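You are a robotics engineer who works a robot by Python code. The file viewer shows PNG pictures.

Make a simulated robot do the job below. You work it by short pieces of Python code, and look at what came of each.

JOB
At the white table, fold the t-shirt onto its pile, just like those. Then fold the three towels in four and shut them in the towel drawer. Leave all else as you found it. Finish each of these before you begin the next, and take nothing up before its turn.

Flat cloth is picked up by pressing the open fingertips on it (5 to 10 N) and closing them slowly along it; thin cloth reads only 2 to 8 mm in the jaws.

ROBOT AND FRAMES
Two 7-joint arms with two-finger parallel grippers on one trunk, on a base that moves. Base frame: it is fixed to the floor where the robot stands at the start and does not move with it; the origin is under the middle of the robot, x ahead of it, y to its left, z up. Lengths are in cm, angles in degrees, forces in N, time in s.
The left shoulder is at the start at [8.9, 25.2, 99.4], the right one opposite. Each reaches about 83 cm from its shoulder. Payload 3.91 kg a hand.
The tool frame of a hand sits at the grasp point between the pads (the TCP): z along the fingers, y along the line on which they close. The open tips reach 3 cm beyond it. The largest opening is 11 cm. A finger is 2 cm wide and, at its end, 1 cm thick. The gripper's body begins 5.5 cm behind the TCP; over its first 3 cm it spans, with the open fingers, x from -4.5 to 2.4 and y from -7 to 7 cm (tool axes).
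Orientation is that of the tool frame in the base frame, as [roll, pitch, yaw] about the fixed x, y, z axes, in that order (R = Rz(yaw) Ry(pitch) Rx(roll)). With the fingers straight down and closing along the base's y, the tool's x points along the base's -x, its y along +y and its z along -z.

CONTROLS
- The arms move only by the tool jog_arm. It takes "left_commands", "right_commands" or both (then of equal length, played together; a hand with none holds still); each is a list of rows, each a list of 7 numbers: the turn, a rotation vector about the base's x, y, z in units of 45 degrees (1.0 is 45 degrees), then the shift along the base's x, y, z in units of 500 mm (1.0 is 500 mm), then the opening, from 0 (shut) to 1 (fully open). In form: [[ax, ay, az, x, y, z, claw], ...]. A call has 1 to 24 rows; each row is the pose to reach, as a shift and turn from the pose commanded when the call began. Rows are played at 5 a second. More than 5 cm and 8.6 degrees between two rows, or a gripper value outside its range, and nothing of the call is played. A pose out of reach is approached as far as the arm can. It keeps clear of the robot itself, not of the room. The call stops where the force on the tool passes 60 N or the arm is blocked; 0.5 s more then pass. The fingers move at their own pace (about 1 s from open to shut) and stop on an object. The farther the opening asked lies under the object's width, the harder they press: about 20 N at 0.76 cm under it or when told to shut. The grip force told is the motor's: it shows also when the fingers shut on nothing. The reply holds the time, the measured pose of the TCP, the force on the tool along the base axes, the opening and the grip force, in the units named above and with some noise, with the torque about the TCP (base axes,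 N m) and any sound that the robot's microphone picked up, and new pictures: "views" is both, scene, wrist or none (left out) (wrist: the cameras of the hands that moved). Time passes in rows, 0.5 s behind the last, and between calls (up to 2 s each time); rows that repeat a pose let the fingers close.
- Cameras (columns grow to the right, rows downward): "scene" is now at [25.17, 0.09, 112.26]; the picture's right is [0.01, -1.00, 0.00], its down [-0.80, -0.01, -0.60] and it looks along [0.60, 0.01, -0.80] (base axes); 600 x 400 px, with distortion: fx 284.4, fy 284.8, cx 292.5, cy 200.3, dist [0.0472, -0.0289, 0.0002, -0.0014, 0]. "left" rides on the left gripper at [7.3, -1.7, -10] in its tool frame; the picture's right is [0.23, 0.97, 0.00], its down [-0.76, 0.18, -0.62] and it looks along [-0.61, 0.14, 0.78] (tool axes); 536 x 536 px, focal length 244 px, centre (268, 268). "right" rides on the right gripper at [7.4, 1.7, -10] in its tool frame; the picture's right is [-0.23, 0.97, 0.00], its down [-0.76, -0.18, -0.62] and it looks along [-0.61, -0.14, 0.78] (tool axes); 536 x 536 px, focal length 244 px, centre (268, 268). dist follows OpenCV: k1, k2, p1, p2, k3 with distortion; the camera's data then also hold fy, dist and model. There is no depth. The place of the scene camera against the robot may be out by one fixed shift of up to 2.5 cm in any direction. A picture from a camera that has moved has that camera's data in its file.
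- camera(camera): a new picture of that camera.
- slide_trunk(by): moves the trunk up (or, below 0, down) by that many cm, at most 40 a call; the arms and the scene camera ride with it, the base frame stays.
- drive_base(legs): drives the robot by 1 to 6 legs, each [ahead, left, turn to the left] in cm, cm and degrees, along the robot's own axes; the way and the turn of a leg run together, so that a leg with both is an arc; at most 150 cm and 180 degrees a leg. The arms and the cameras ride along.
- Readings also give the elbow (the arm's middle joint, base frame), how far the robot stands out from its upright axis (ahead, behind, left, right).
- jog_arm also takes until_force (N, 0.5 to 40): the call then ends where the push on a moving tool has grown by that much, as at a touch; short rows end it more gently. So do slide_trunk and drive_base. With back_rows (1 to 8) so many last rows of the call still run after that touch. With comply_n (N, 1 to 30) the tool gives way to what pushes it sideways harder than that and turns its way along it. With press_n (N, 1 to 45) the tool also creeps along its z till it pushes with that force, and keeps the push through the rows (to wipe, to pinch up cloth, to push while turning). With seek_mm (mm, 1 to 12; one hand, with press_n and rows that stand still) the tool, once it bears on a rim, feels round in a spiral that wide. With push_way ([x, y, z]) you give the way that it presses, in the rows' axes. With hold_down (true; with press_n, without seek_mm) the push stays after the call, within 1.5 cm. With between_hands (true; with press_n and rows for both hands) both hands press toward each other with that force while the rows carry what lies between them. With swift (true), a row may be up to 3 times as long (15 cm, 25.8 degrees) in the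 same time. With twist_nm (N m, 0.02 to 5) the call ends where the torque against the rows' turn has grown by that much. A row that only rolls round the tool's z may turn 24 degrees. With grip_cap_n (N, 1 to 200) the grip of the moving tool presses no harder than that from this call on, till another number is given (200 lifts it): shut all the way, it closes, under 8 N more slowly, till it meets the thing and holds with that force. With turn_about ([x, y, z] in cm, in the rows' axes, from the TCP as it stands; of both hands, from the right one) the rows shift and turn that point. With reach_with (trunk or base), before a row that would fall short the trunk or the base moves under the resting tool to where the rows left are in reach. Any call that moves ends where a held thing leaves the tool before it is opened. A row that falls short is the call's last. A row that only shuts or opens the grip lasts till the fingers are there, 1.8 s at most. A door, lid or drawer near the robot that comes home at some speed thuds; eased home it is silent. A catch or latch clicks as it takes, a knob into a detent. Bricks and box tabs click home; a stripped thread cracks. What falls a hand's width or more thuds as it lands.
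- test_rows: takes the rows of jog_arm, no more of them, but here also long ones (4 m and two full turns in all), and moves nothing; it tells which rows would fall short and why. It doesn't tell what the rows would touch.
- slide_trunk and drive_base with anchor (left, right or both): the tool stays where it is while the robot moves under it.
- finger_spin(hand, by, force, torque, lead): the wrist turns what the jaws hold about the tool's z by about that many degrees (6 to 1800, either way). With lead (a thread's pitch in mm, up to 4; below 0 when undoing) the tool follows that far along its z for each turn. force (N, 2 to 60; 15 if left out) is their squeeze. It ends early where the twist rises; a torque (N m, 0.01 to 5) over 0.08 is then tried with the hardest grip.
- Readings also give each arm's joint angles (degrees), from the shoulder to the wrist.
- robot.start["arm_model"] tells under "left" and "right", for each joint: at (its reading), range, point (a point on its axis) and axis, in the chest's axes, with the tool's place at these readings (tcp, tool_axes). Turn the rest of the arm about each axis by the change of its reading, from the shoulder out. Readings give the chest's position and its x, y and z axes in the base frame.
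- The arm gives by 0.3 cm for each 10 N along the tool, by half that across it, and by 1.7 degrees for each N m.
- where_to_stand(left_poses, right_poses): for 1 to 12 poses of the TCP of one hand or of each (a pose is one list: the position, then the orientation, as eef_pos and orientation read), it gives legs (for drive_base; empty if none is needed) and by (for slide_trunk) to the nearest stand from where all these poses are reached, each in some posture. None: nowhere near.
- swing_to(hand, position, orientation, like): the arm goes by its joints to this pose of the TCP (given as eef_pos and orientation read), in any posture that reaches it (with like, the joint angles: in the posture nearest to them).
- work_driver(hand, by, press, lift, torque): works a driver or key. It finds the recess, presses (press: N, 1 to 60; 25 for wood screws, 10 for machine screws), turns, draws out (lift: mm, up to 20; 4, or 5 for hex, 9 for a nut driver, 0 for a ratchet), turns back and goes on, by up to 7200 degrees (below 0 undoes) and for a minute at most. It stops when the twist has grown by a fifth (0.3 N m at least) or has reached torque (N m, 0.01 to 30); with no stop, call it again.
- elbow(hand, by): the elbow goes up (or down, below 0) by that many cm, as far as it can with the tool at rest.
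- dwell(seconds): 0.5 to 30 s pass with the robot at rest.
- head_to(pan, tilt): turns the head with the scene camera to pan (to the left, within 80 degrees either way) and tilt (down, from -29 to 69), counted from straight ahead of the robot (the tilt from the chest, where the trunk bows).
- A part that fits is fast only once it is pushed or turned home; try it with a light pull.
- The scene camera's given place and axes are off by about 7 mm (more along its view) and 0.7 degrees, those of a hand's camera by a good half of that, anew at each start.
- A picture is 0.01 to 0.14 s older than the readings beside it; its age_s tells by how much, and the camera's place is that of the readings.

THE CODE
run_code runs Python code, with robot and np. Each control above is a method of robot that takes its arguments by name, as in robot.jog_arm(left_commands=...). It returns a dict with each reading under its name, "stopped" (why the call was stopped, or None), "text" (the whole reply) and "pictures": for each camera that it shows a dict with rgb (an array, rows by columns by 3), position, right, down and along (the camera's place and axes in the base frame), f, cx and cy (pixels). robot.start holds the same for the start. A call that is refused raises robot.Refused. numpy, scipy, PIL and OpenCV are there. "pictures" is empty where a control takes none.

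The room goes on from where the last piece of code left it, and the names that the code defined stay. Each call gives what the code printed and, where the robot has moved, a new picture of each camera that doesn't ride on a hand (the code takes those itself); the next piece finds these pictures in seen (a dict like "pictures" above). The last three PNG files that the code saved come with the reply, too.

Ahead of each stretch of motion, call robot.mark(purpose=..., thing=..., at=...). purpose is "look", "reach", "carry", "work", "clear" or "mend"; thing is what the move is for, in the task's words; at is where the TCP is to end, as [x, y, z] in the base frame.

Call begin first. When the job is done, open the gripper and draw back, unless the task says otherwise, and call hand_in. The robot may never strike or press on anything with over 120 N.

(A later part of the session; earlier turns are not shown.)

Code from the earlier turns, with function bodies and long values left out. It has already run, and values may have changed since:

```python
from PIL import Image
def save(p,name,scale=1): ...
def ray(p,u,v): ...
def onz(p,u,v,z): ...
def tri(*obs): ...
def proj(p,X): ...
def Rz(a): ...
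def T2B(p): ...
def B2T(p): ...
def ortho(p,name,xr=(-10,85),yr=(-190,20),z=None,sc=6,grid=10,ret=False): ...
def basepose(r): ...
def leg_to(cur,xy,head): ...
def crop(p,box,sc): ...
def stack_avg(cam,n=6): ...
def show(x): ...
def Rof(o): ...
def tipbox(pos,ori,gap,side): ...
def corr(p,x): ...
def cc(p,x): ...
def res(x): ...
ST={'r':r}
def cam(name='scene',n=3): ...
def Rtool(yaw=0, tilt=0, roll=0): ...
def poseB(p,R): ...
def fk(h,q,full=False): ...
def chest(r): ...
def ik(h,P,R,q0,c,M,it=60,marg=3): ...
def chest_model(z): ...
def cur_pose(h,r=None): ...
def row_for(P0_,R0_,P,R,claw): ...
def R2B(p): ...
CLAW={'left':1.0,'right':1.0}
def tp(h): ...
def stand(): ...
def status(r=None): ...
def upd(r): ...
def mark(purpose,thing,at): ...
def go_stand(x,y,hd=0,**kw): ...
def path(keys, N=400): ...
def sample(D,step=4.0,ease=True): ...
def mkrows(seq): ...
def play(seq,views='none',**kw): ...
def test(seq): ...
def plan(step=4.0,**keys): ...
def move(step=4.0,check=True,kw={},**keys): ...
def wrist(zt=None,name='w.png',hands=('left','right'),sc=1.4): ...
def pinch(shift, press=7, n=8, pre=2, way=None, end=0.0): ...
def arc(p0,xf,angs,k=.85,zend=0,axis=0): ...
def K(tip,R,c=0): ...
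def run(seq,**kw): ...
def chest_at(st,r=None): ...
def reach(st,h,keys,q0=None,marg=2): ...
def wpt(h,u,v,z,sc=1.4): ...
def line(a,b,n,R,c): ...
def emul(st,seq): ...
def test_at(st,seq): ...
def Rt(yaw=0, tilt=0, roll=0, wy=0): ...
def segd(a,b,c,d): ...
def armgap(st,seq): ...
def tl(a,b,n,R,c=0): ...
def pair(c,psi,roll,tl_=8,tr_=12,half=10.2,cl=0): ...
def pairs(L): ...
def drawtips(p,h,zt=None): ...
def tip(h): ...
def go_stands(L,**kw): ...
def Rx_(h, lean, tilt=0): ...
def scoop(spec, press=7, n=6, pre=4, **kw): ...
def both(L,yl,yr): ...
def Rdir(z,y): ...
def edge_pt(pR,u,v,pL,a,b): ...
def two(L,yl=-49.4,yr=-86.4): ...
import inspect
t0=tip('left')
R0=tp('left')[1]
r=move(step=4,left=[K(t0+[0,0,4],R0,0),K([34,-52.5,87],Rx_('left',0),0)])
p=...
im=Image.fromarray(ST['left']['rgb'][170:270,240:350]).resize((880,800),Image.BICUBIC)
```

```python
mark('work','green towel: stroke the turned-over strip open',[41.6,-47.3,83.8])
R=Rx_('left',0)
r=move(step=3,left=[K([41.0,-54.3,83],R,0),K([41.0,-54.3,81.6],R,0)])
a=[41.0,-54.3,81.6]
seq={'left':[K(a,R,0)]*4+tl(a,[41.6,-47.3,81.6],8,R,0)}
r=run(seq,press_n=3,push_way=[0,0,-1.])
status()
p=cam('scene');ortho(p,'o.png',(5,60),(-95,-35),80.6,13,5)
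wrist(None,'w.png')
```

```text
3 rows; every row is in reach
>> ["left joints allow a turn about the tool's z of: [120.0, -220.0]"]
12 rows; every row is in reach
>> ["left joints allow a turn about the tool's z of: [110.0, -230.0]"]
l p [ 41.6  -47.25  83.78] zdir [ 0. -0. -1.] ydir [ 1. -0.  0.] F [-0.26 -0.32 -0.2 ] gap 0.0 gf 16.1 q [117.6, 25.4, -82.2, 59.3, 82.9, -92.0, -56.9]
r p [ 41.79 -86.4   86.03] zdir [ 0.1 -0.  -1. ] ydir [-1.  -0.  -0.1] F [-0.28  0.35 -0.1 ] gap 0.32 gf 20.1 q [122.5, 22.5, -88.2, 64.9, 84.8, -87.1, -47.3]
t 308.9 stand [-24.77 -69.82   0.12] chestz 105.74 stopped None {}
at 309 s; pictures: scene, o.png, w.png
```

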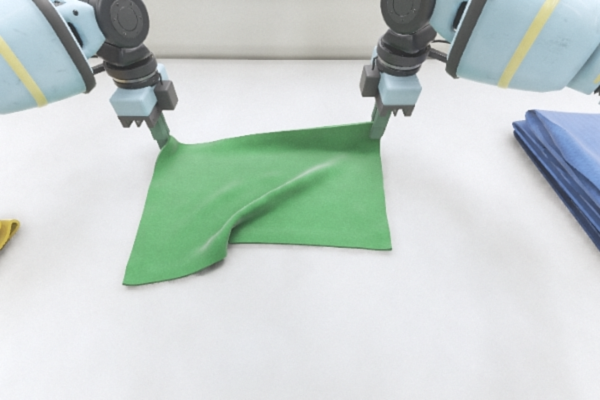

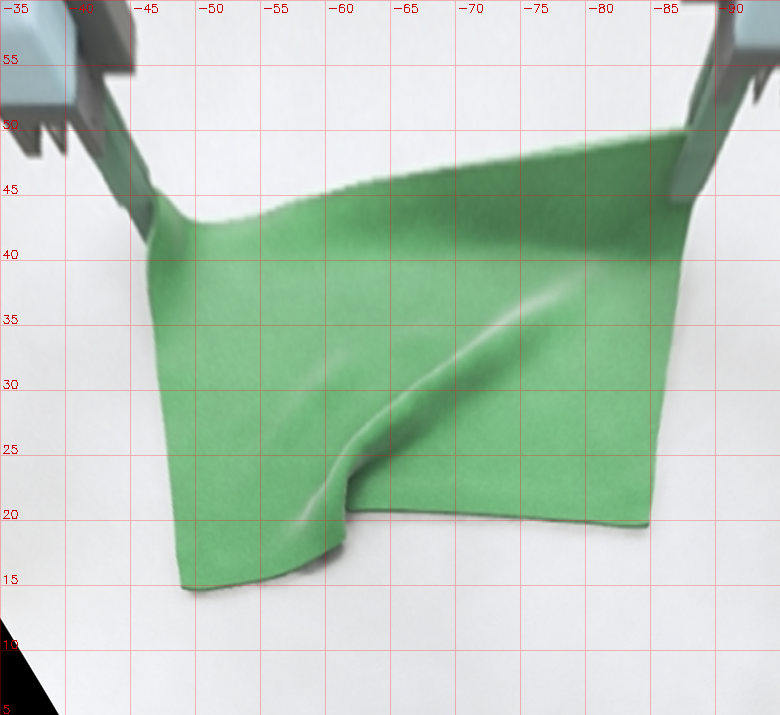

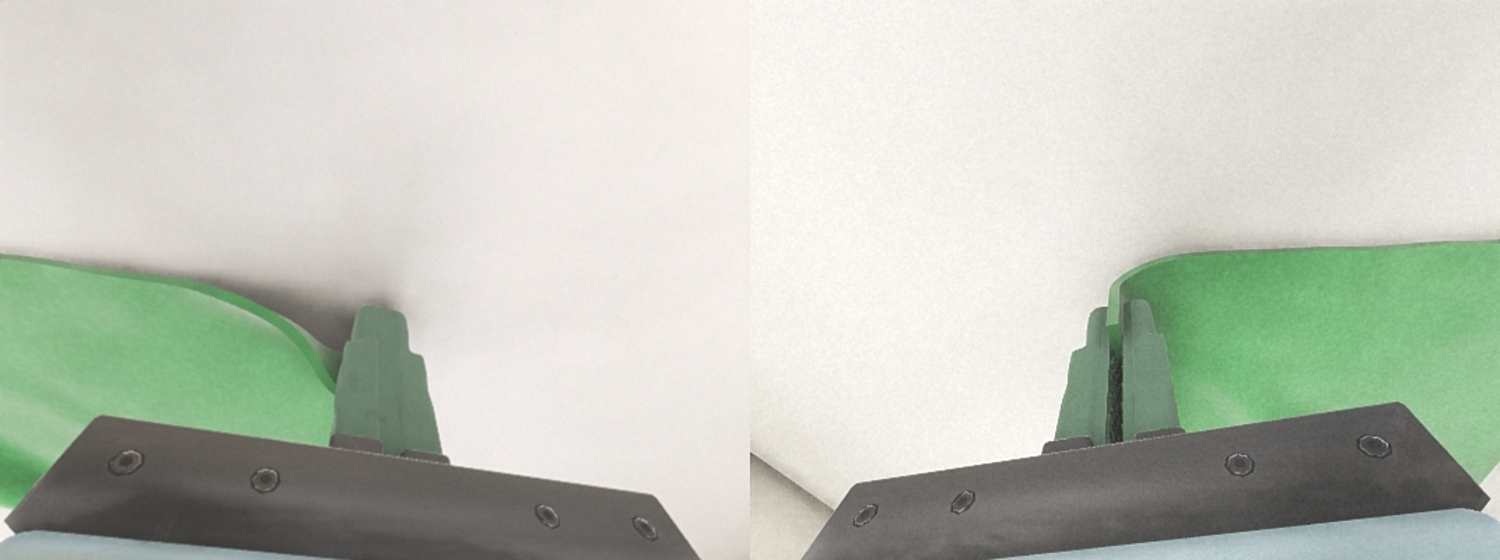

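```python
mark('reach','green towel: far-left corner',[41.3,-48.3,88])
R=Rx_('left',0)
r=move(step=2.5,left=[K([41.7,-44.2,81.3],R,0),K([41.7,-44.0,84.5],R,0.15),K([41.3,-48.3,85],Rx_('left',-3),0.35)])
status()
p=cam('scene');ortho(p,'o.png',(5,60),(-95,-35),80.6,13,5)
wrist(80.6,'w.png')
```

```text
6 rows; every row is in reach
>> ["left joints allow a turn about the tool's z of: [110.0, -230.0]"]
l p [ 41.38 -48.35  88.06] zdir [-0.05  0.   -1.  ] ydir [ 1.    0.01 -0.05] F [ 0.18 -0.08  0.1 ] gap 3.89 gf 0.1 q [120.9, 22.2, -79.7, 55.2, 84.4, -99.2, -57.4]
r p [ 41.79 -86.36  86.03] zdir [ 0.1 -0.  -1. ] ydir [-1.  -0.  -0.1] F [-0.23  0.21 -0.2 ] gap 0.32 gf 20.2 q [122.5, 22.5, -88.2, 64.9, 84.8, -87.0, -47.3]
t 310.5 stand [-24.77 -69.82   0.12] chestz 105.74 stopped None {}
at 311 s; pictures: scene, o.png, w.png
```

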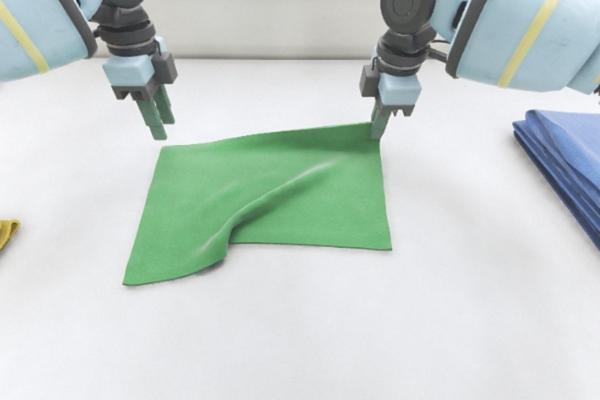

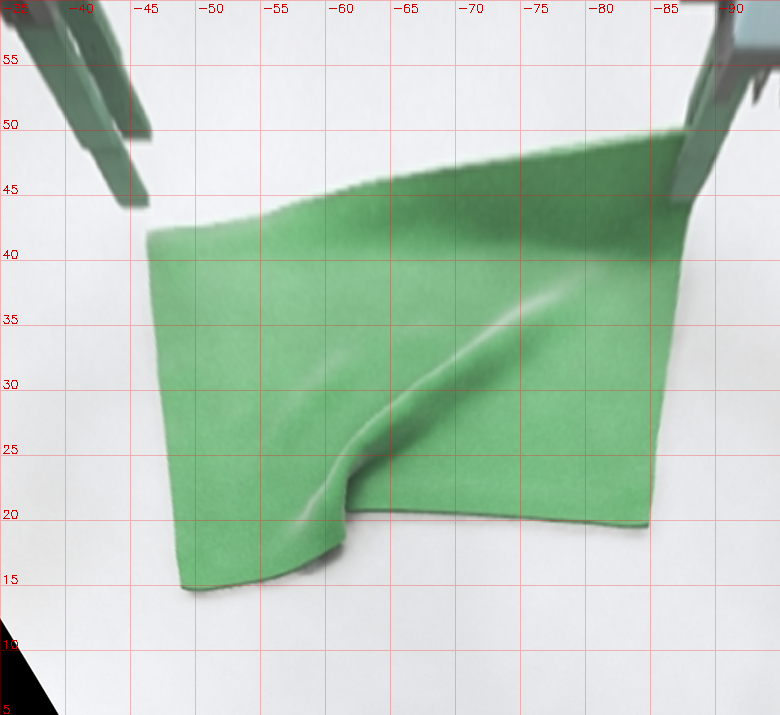

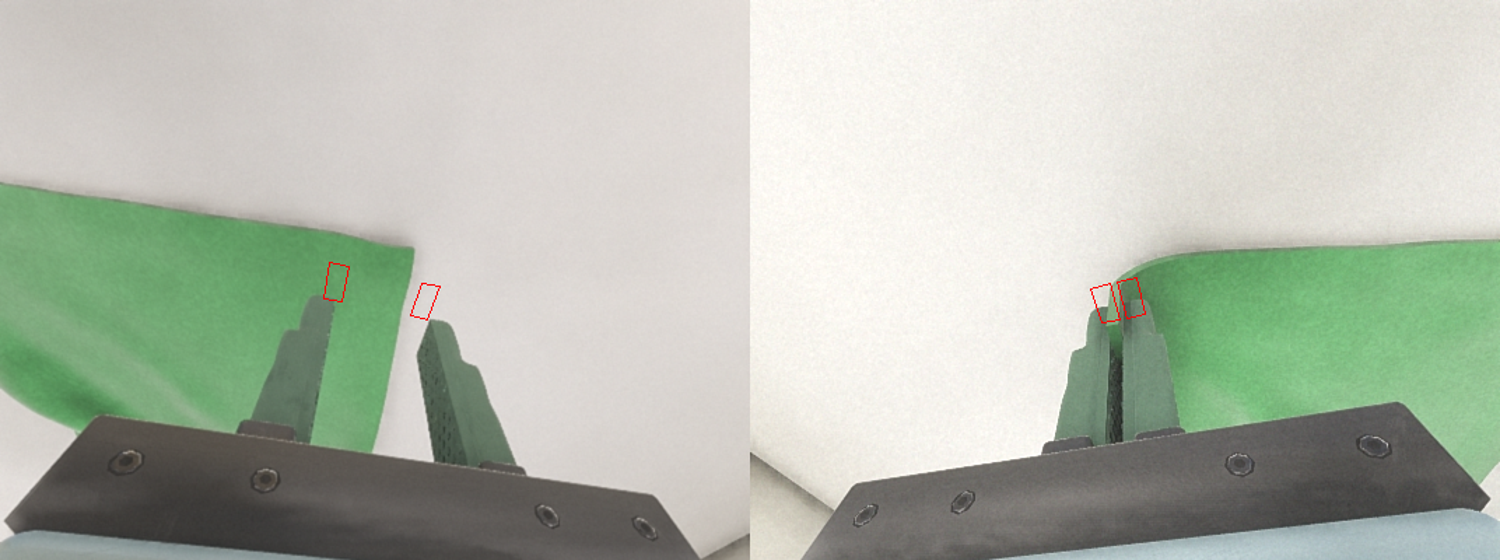

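```python
R=Rx_('left',-3)
r=move(step=2.5,left=[K([41.2,-48.4,80.9],R,0.35)])
mark('work','green towel: pinch far-left corner',[39.9,-48.4,83.5])
r=scoop({'left':([-1.4,0,0],Rx_('left',0))},press=7)
status()
wrist(None,'w.png')
```

```text
2 rows; every row is in reach
>> ["left joints allow a turn about the tool's z of: [110.0, -230.0]"]
>> ["left joints allow a turn about the tool's z of: [120.0, -220.0]"]
l p [ 39.85 -48.46  83.54] zdir [ 0.01 -0.   -1.  ] ydir [1.   0.   0.01] F [ 1.67 -0.43  7.1 ] gap 0.72 gf 2.9 q [116.8, 27.5, -81.9, 66.4, 82.6, -92.0, -51.9]
r p [ 41.75 -86.39  86.05] zdir [ 0.1  -0.   -0.99] ydir [-0.99 -0.   -0.1 ] F [-0.32  0.26  0.  ] gap 0.32 gf 20.4 q [122.5, 22.5, -88.2, 64.9, 84.8, -87.0, -47.3]
t 313.8 stand [-24.77 -69.82   0.12] chestz 105.73 stopped None {}
at 314 s; pictures: scene, w.png
```

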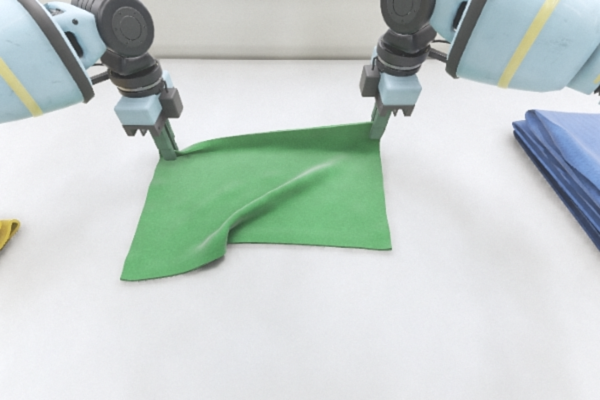

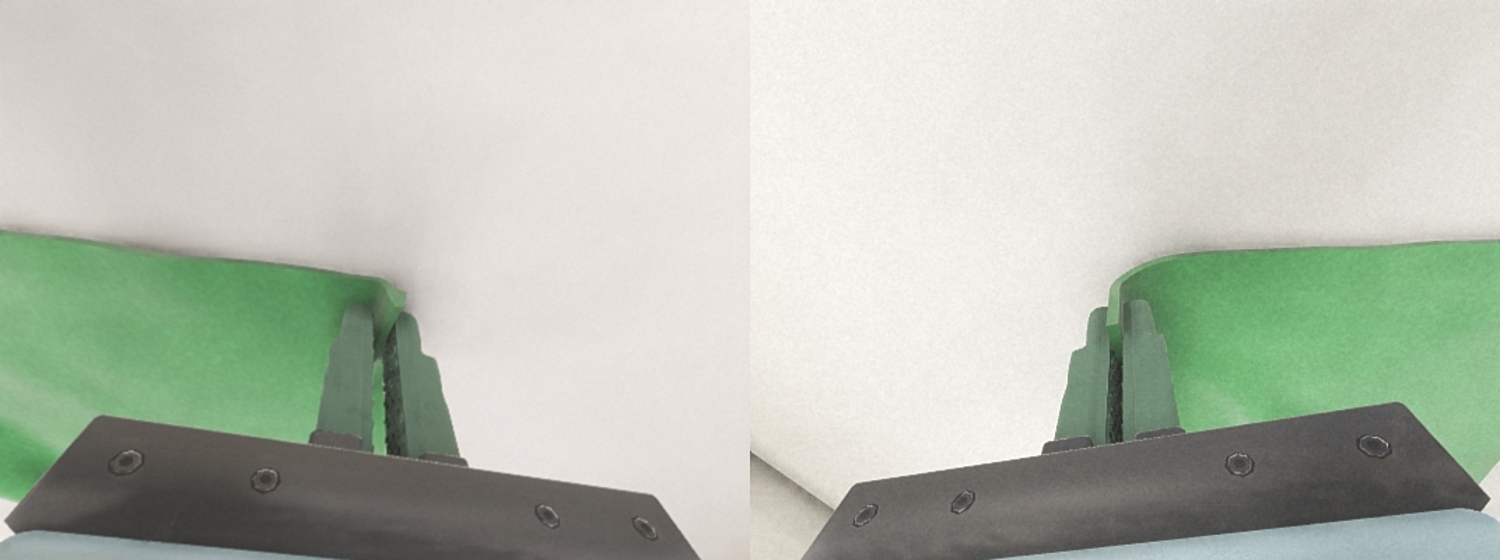

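```python
upd(robot.dwell(seconds=0.5));status()
wrist(None,'w.png')
im=Image.fromarray(ST['left']['rgb'][170:290,220:330]).resize((880,960),Image.BICUBIC);im.save('c2.png')
```

```text
l p [ 39.86 -48.47  83.54] zdir [ 0.01 -0.   -1.  ] ydir [1.   0.   0.01] F [ 1.86 -0.51  7.3 ] gap 0.72 gf 2.5 q [116.8, 27.5, -81.9, 66.4, 82.6, -92.0, -51.9]
r p [ 41.76 -86.39  86.05] zdir [ 0.1  -0.   -0.99] ydir [-0.99 -0.   -0.1 ] F [-0.23  0.21  0.  ] gap 0.32 gf 19.8 q [122.5, 22.5, -88.2, 64.9, 84.8, -87.1, -47.3]
t 314.3 stand [-24.77 -69.82   0.12] chestz 105.73 stopped None {}
at 314 s; pictures: scene, w.png, c2.png
```

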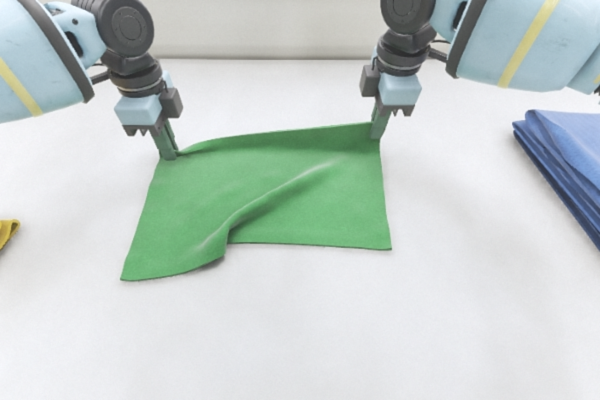

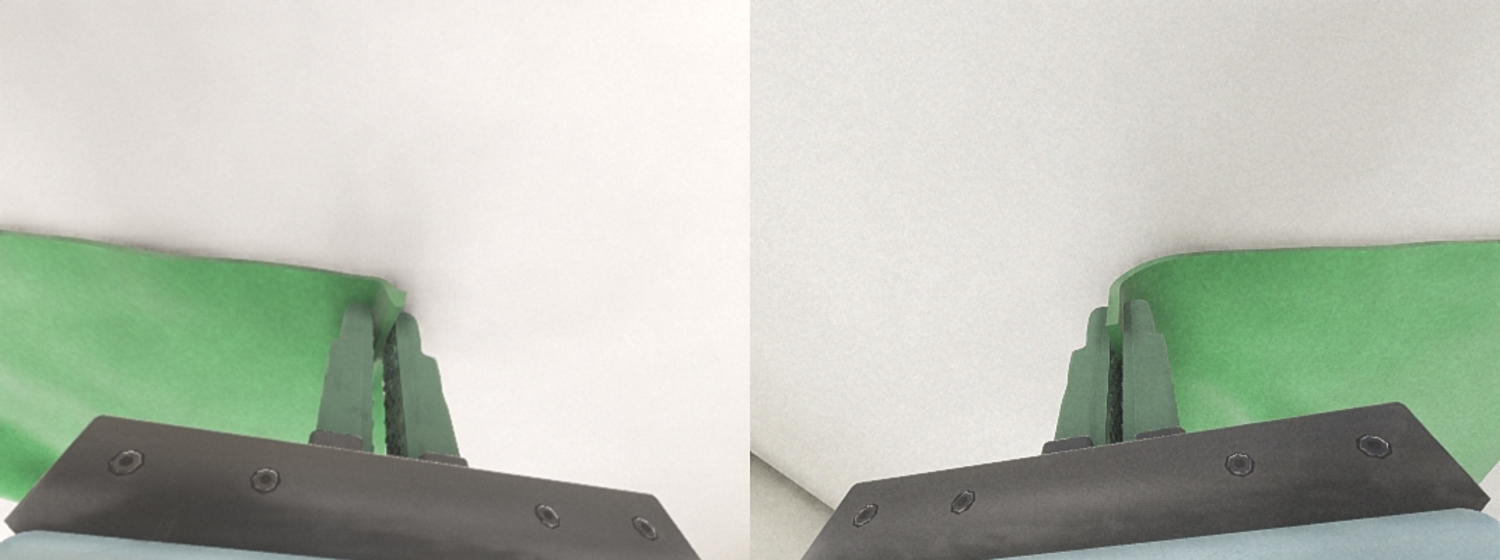

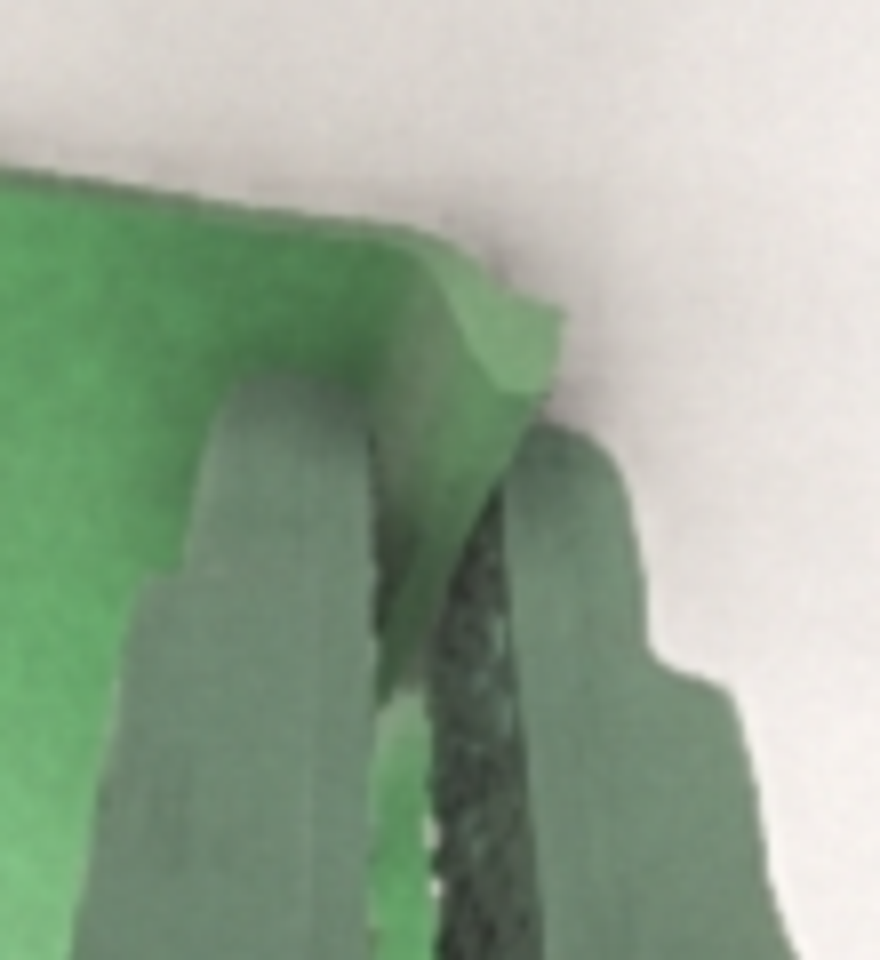

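```python
print(CLAW)
r=upd(robot.jog_arm(left_commands=[[0,0,0,0,0,0,0]],views='none'));print(r['text'][:600]);status()
wrist(None,'w.png')
```

```text
{'left': 0, 'right': 0.0}
>> ["left joints allow a turn about the tool's z of: [120.0, -220.0]"]
time_s: 314.6
left_eef_pos: [104.79, 2.92, 83.54]
left_orientation: [179.6, 0.1, 114.3]
left_force: [1.8, 0.4, 7.6]
left_mean force: [1.93, 0.29, 7.49]
left_wrist_torque: [0.01, 0.02, 0.0]
left_finger_gap: 0.72
left_grip_force: 3.1
left_joint angles: [116.8, 27.5, -81.9, 66.4, 82.6, -92.0, -51.9]
left_elbow: [74.1, 7.4, 101.6]
right_eef_pos: [122.11, -30.87, 86.05]
right_orientation: [-174.2, -0.2, -65.7]
right_force: [-0.3, 0.0, -0.1]
right_mean force: [-0.3, 0.07, -0.04]
right_wrist_torque: [0.02, -0.08, -0.01]
right_finger_gap: 0.32
right_grip_force: 19.9
right_joint angles: [122.5, 22.5, -
l p [ 39.86 -48.47  83.54] zdir [ 0.01 -0.   -1.  ] ydir [1.   0.   0.01] F [ 1.81 -0.38  7.6 ] gap 0.72 gf 3.1 q [116.8, 27.5, -81.9, 66.4, 82.6, -92.0, -51.9]
r p [ 41.75 -86.39  86.05] zdir [ 0.1  -0.   -0.99] ydir [-0.99 -0.   -0.1 ] F [-0.27  0.12 -0.1 ] gap 0.32 gf 19.9 q [122.5, 22.5, -88.2, 64.9, 84.8, -87.1, -47.3]
t 314.6 stand [-24.77 -69.82   0.12] chestz 105.73 stopped None {}
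at 315 s; pictures: scene, w.png
```

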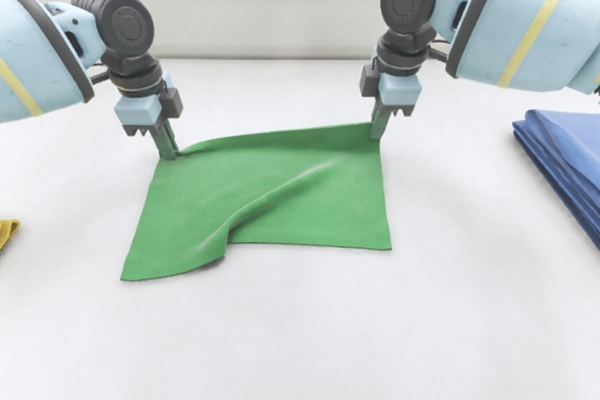

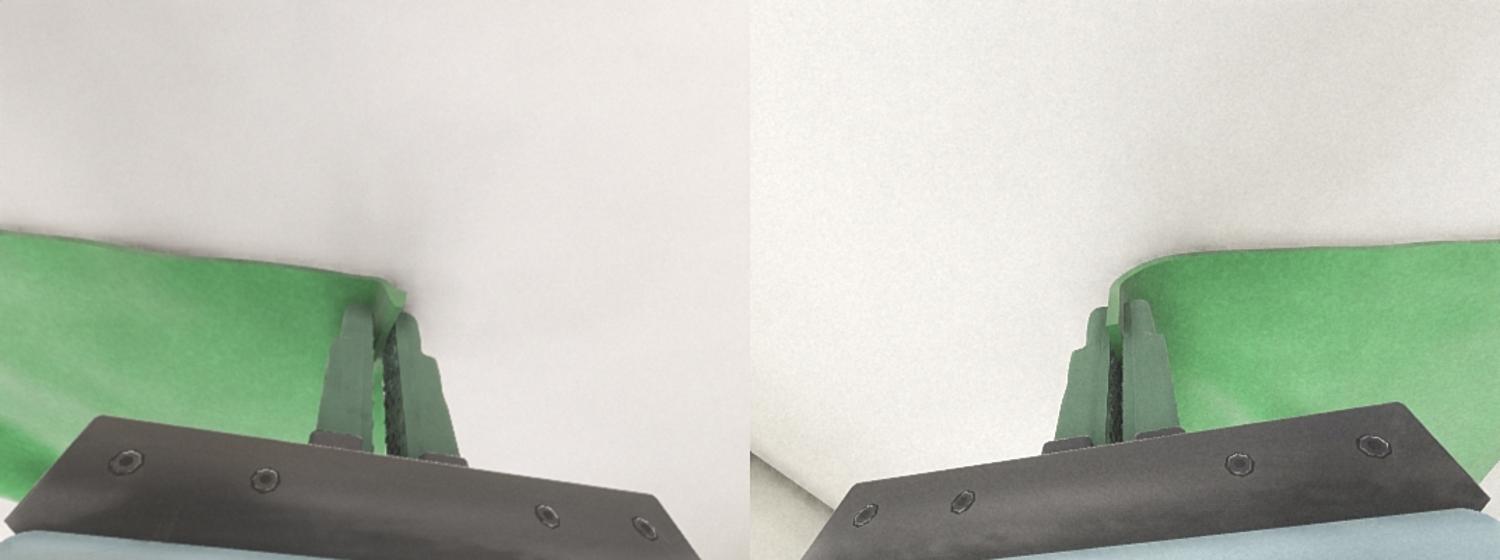

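```python
r=upd(robot.jog_arm(left_commands=[[0,0,0,0,0,0,0]]*2,views='none',grip_cap_n=200));status()
wrist(None,'w.png')
im=Image.fromarray(ST['left']['rgb'][170:290,220:330]).resize((880,960),Image.BICUBIC);im.save('c2.png')
```

```text
>> ["left joints allow a turn about the tool's z of: [120.0, -220.0]"]
l p [ 39.86 -48.47  83.54] zdir [ 0.01 -0.   -1.  ] ydir [1.   0.   0.01] F [ 1.95 -0.55  7.4 ] gap 0.72 gf 3.0 q [116.8, 27.5, -81.9, 66.4, 82.6, -92.0, -51.9]
r p [ 41.75 -86.39  86.05] zdir [ 0.1  -0.   -0.99] ydir [-0.99 -0.   -0.1 ] F [-0.23  0.21  0.  ] gap 0.32 gf 20.3 q [122.5, 22.5, -88.2, 64.9, 84.8, -87.1, -47.3]
t 315.1 stand [-24.77 -69.82   0.12] chestz 105.73 stopped None {}
at 315 s; pictures: scene, w.png, c2.png
```

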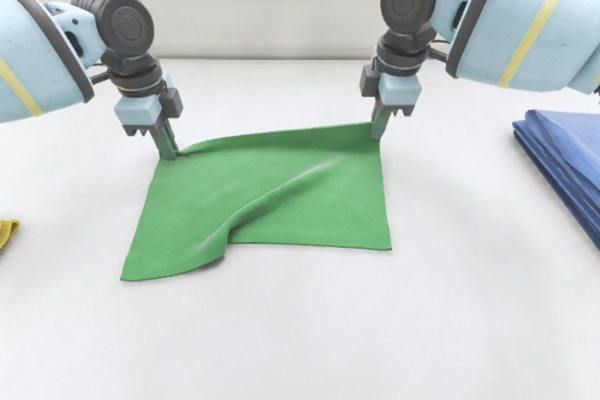

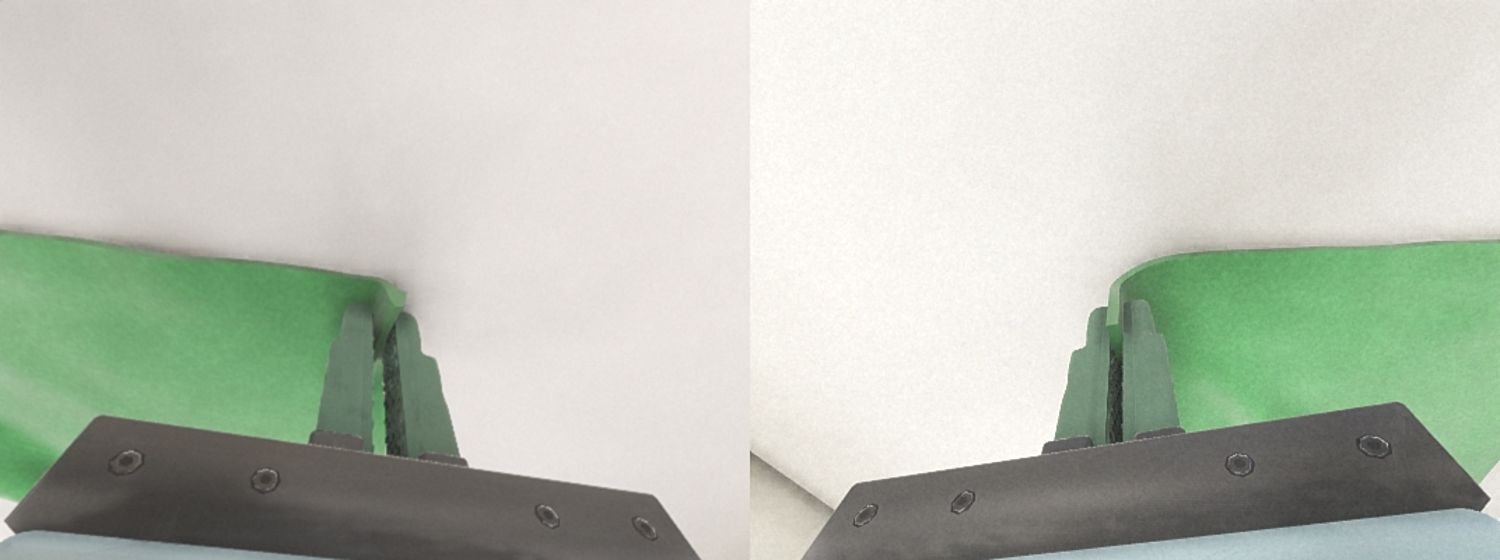

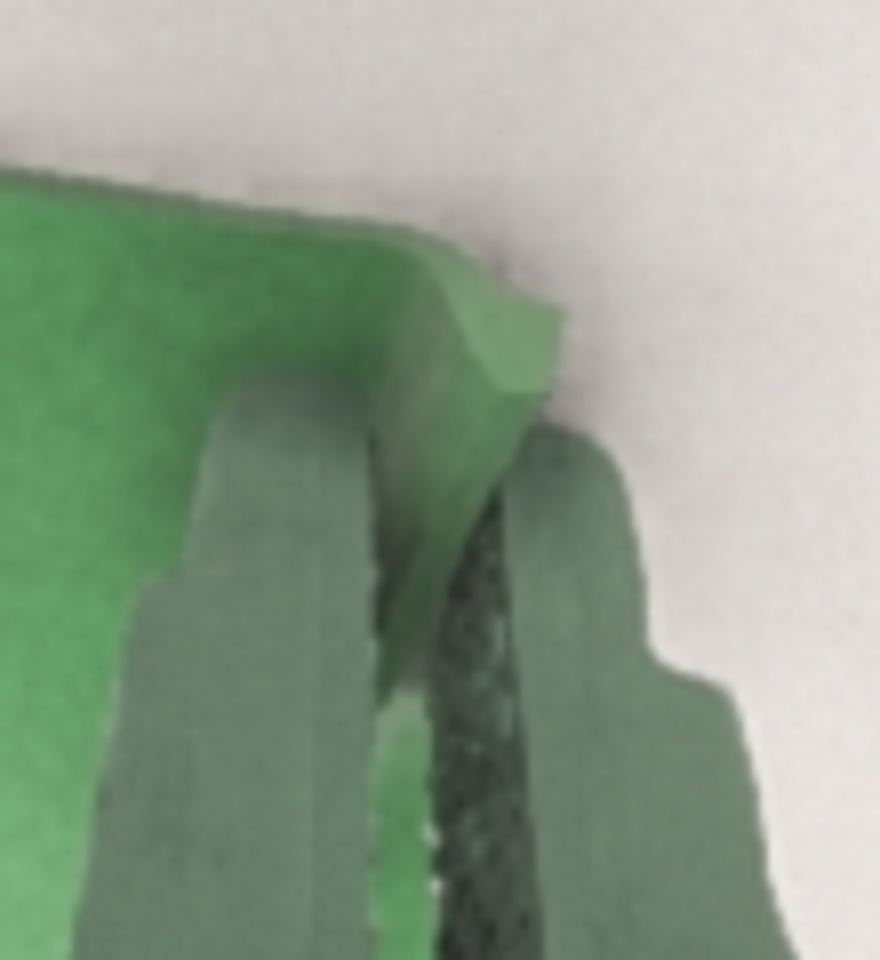

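```python
r=upd(robot.jog_arm(left_commands=[[0,0,0,0,0,0,0.07],[0,0,0,0,0,0,0],[0,0,0,0,0,0,0]],views='none',grip_cap_n=200));status()
wrist(None,'w.png')
im=Image.fromarray(ST['left']['rgb'][170:290,220:330]).resize((880,960),Image.BICUBIC);im.save('c2.png')
```

```text
>> ["left joints allow a turn about the tool's z of: [120.0, -220.0]"]
l p [ 39.84 -48.47  83.65] zdir [ 0.  0. -1.] ydir [1. 0. 0.] F [-0.4  -0.15  1.5 ] gap 0.5 gf 19.9 q [116.8, 27.4, -81.8, 66.3, 82.6, -92.4, -51.9]
r p [ 41.78 -86.38  86.04] zdir [ 0.1  -0.   -0.99] ydir [-0.99 -0.   -0.1 ] F [-0.19  0.31  0.  ] gap 0.32 gf 20.0 q [122.5, 22.5, -88.2, 64.9, 84.8, -87.1, -47.3]
t 317.4 stand [-24.77 -69.82   0.12] chestz 105.73 stopped None {}
at 318 s; pictures: scene, w.png, c2.png
```

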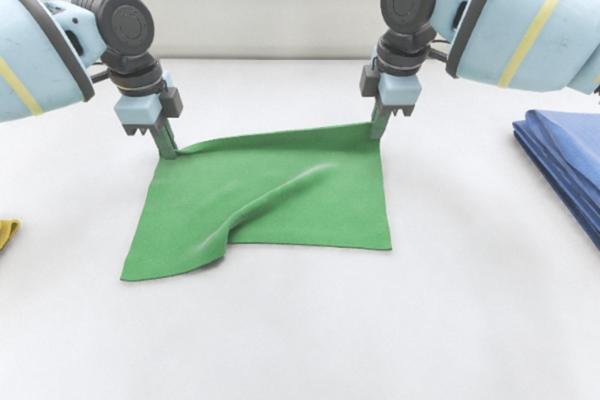

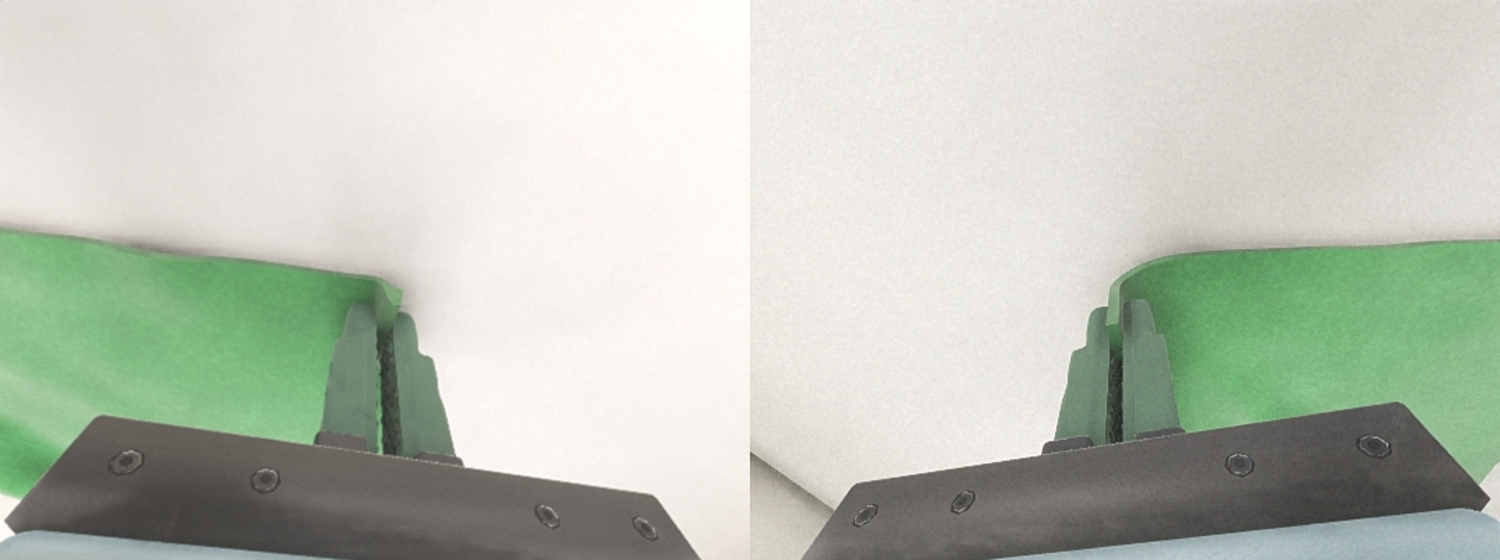

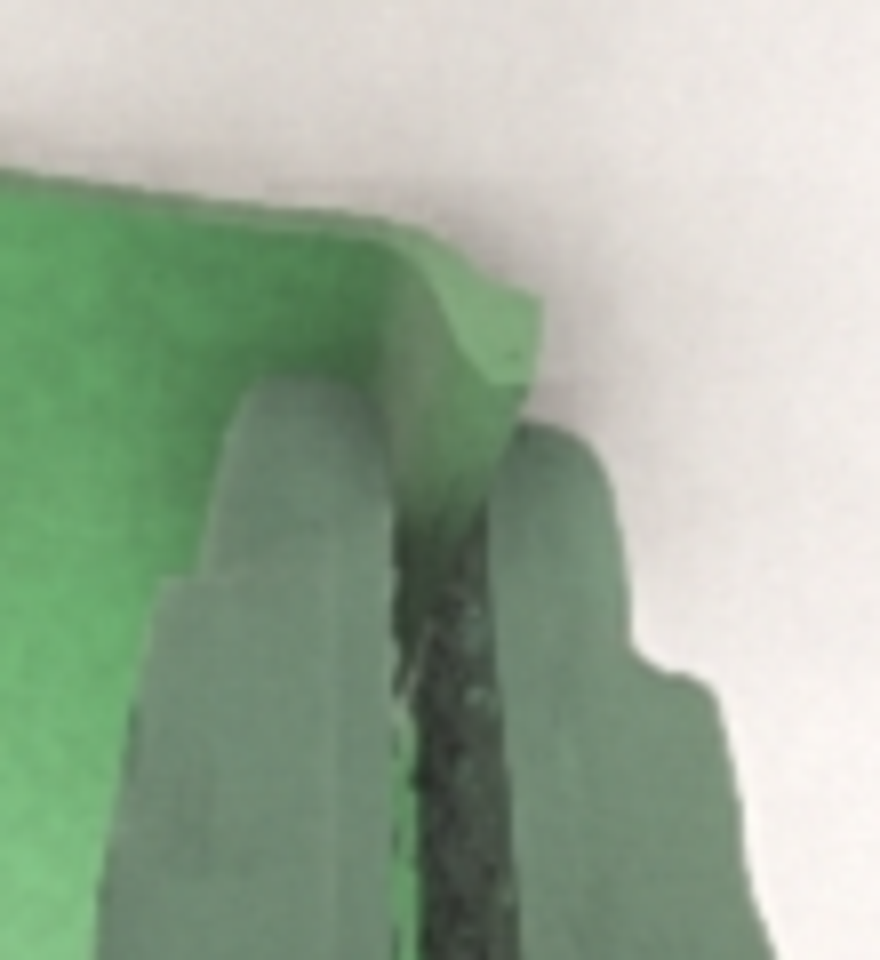

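```python
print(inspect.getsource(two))
mark('work','green towel: lift it by two corners so it hangs straight',[21,-48.8,112])
ks=two([(39.5,88,0,0),(35,99,0,0),(28,107,0,0),(21,108.8,0,0)],yl=-48.8,yr=-86.1)
print(type(ks))
r=move(step=3.5,**ks)
status()
p=cam('scene')
wrist(None,'w.png')
```

```text
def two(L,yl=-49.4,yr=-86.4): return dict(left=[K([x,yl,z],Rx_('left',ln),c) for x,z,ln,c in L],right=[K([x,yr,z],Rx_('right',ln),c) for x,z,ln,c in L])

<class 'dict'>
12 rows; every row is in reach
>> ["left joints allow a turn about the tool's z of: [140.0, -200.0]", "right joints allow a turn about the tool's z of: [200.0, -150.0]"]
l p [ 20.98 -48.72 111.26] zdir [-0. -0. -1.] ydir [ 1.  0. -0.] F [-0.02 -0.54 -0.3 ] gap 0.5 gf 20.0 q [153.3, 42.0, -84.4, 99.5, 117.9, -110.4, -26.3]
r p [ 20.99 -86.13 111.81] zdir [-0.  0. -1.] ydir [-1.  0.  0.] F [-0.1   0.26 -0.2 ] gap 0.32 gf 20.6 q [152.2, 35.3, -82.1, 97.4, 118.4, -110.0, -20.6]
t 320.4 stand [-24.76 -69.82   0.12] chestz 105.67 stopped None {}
at 322 s; pictures: scene, w.png
```

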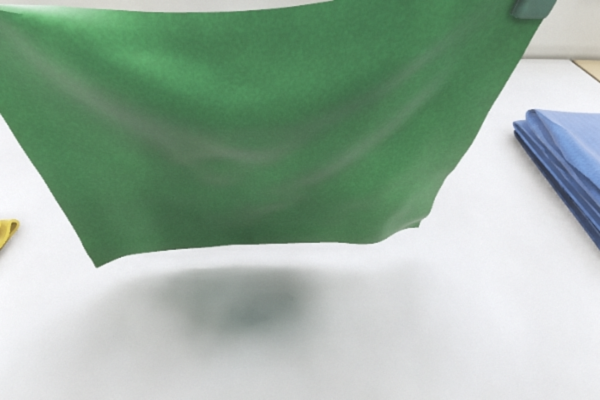

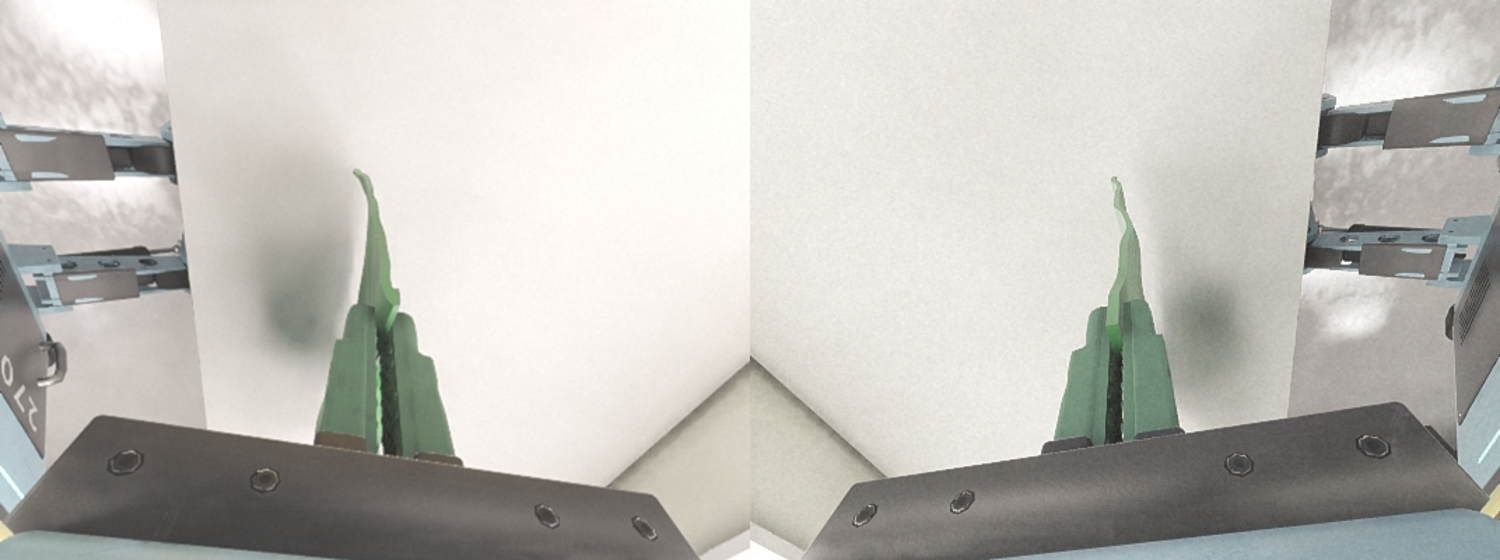

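```python
mark('work','green towel: lay it flat',[47,-48.7,86.5])
ks=two([(22,105.5,0,0),(29,99.5,0,0),(37,92,2,0),(44,86,8,0),(47.3,83.6,12,0)],yl=-48.7,yr=-86.2)
r=move(step=2.5,**ks)
status()
p=cam('scene');ortho(p,'o.png',(10,65),(-97,-37),80.6,13,5)
wrist(None,'w.png')
```

```text
16 rows; every row is in reach
>> ["left joints allow a turn about the tool's z of: [110.0, -230.0]", "right joints allow a turn about the tool's z of: [220.0, -110.0]"]
l p [ 46.73 -48.76  86.51] zdir [ 0.21  0.01 -0.98] ydir [ 0.98 -0.01  0.21] F [-0.51 -0.65  0.1 ] gap 0.47 gf 20.8 q [126.7, 21.3, -96.4, 53.6, 89.0, -77.8, -57.8]
r p [ 46.66 -86.18  86.49] zdir [ 0.21 -0.   -0.98] ydir [-0.98 -0.   -0.21] F [-0.59  0.16  0.  ] gap 0.32 gf 19.8 q [126.1, 16.9, -95.1, 52.6, 87.5, -78.6, -53.4]
t 326.5 stand [-24.77 -69.82   0.12] chestz 105.56 stopped None {}
at 327 s; pictures: scene, o.png, w.png
```

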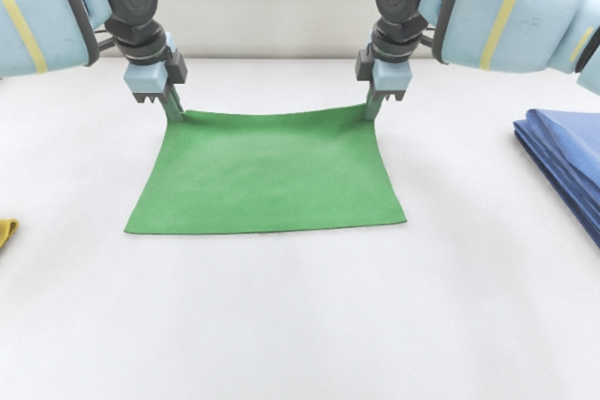

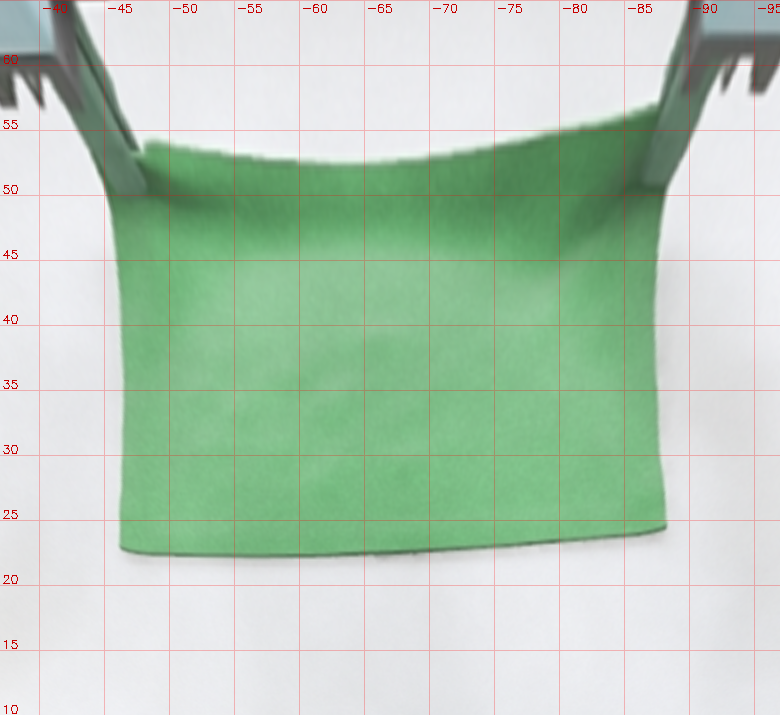

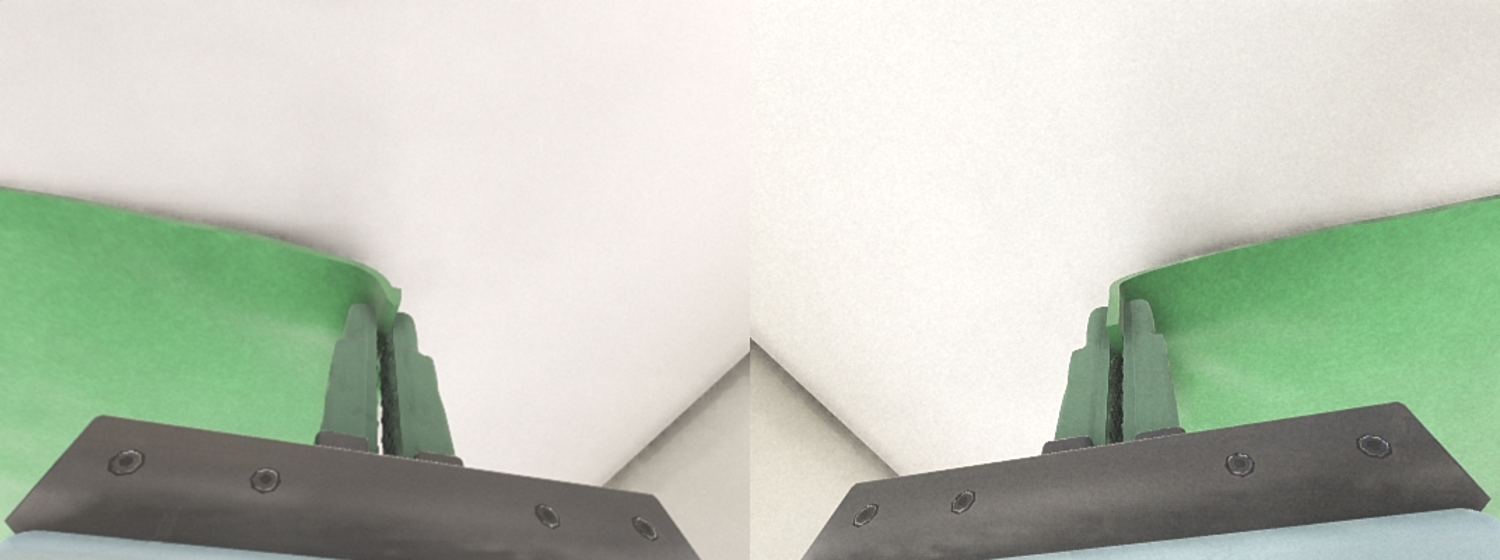

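```python
mark('work','green towel: first fold',[28,-48.7,86])
def two2(L,yl,yr,dxr=0): return dict(left=[K([x,yl,z],Rx_('left',ln),c) for x,z,ln,c in L],right=[K([x+dxr*f,yr,z-0.3],Rx_('right',ln),c) for (x,z,ln,c),f in zip(L,np.linspace(0,1,len(L)+1)[1:])])
ks=two2([(43,86.5,20,0),(37,87.3,33,0),(32.5,86,43,0),(29.5,84.2,48,0)],-48.7,-86.2,2.6)
r=move(step=2.0,**ks)
status()
p=cam('scene');ortho(p,'o.png',(10,55),(-97,-37),80.8,15,5)
wrist(None,'w.png')
```

```text
12 rows; every row is in reach
>> ["left joints allow a turn about the tool's z of: [200.0, -270.0]", "right joints allow a turn about the tool's z of: [260.0, -210.0]"]
l p [ 27.19 -48.68  86.27] zdir [ 0.74 -0.   -0.67] ydir [0.67 0.   0.74] F [-1.29 -1.39  0.3 ] gap 0.43 gf 20.1 q [125.7, 53.8, -104.9, 133.7, 33.0, -75.6, 1.5]
r p [ 29.8  -86.11  85.96] zdir [ 0.74  0.   -0.67] ydir [-0.67  0.   -0.74] F [-0.17 -0.14  1.1 ] gap 0.32 gf 19.9 q [126.4, 43.3, -105.4, 126.8, 34.8, -77.6, 5.1]
t 329.4 stand [-24.77 -69.82   0.12] chestz 105.76 stopped None {}
at 329 s; pictures: scene, o.png, w.png
```

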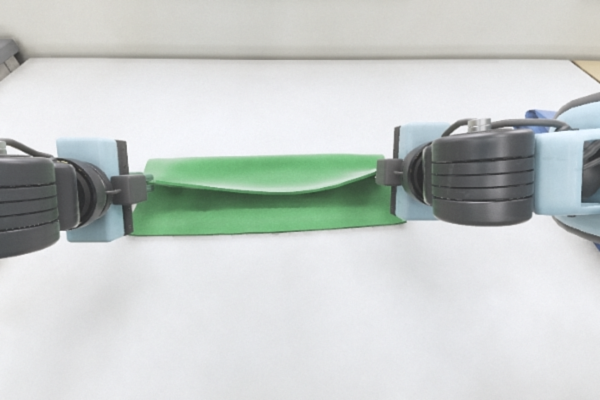

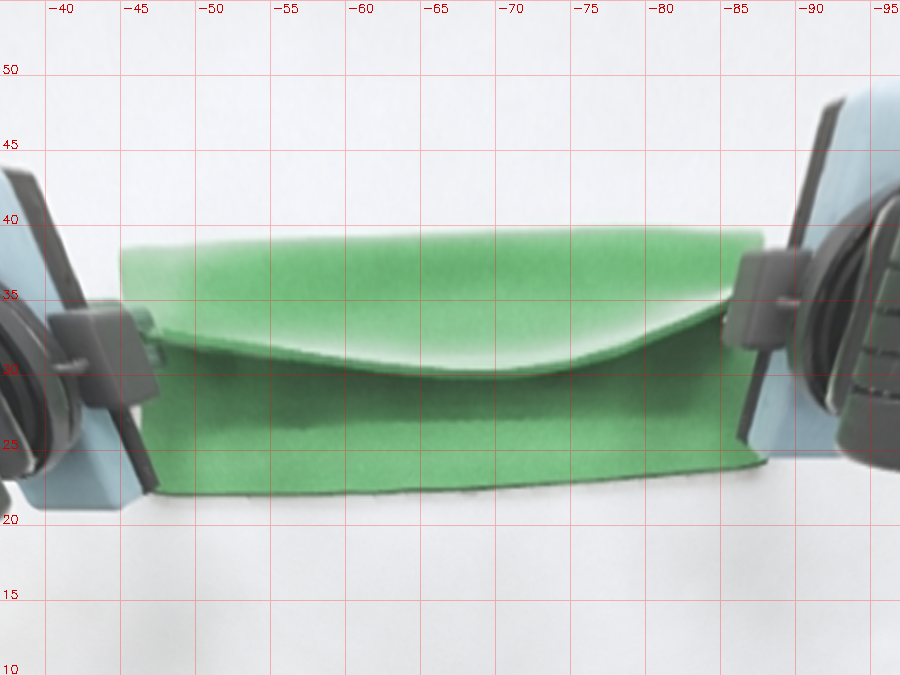

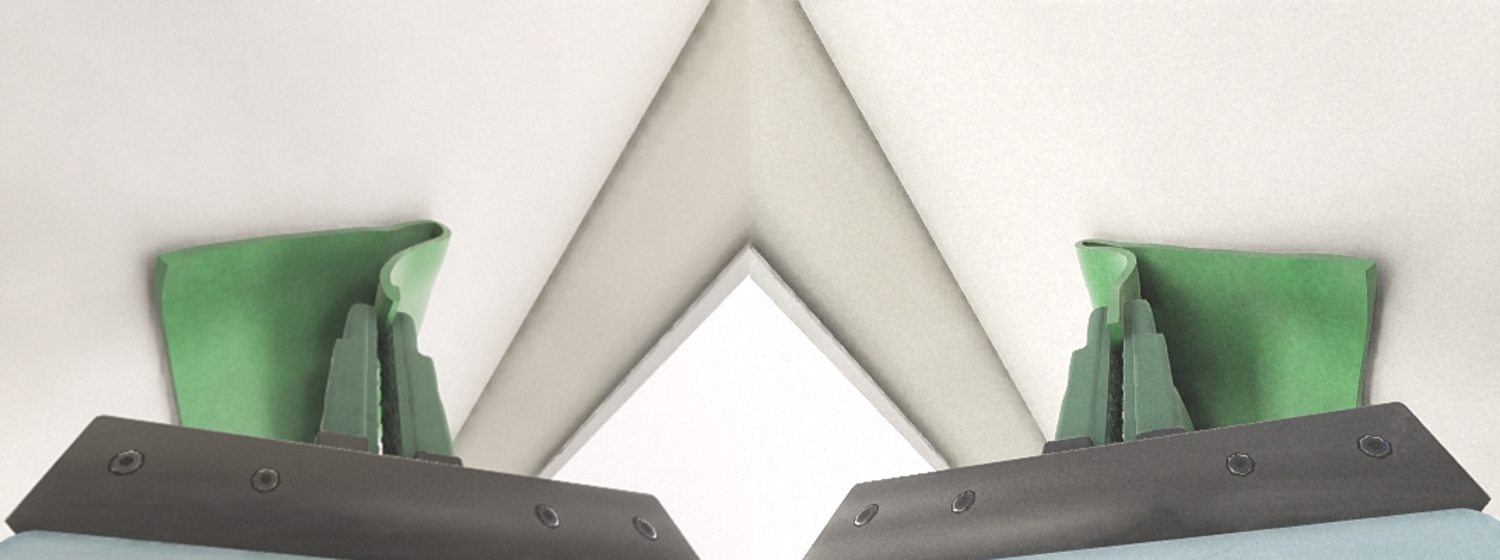

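```python
for h,pts in {'left':[((158,256),80.9),((447,230),81.2),((385,228),80.6)],'right':[((1377,262),80.9),((1077,244),80.9)]}.items():
    for uv,z in pts: print(h,uv,np.round(wpt(h,*uv,z),2))
print(tip('left'),tip('right'))
```

```text
left (158, 256) [ 22.42 -45.78  80.9 ]
left (447, 230) [ 38.   -45.87  81.2 ]
left (385, 228) [ 32.87 -45.69  80.6 ]
right (1377, 262) [ 23.38 -88.86  80.9 ]
right (1077, 244) [ 38.14 -88.2   80.9 ]
[ 29.42 -48.69  84.27] [ 32.03 -86.1   83.95]
at 329 s; pictures: none, as the robot has not moved
```

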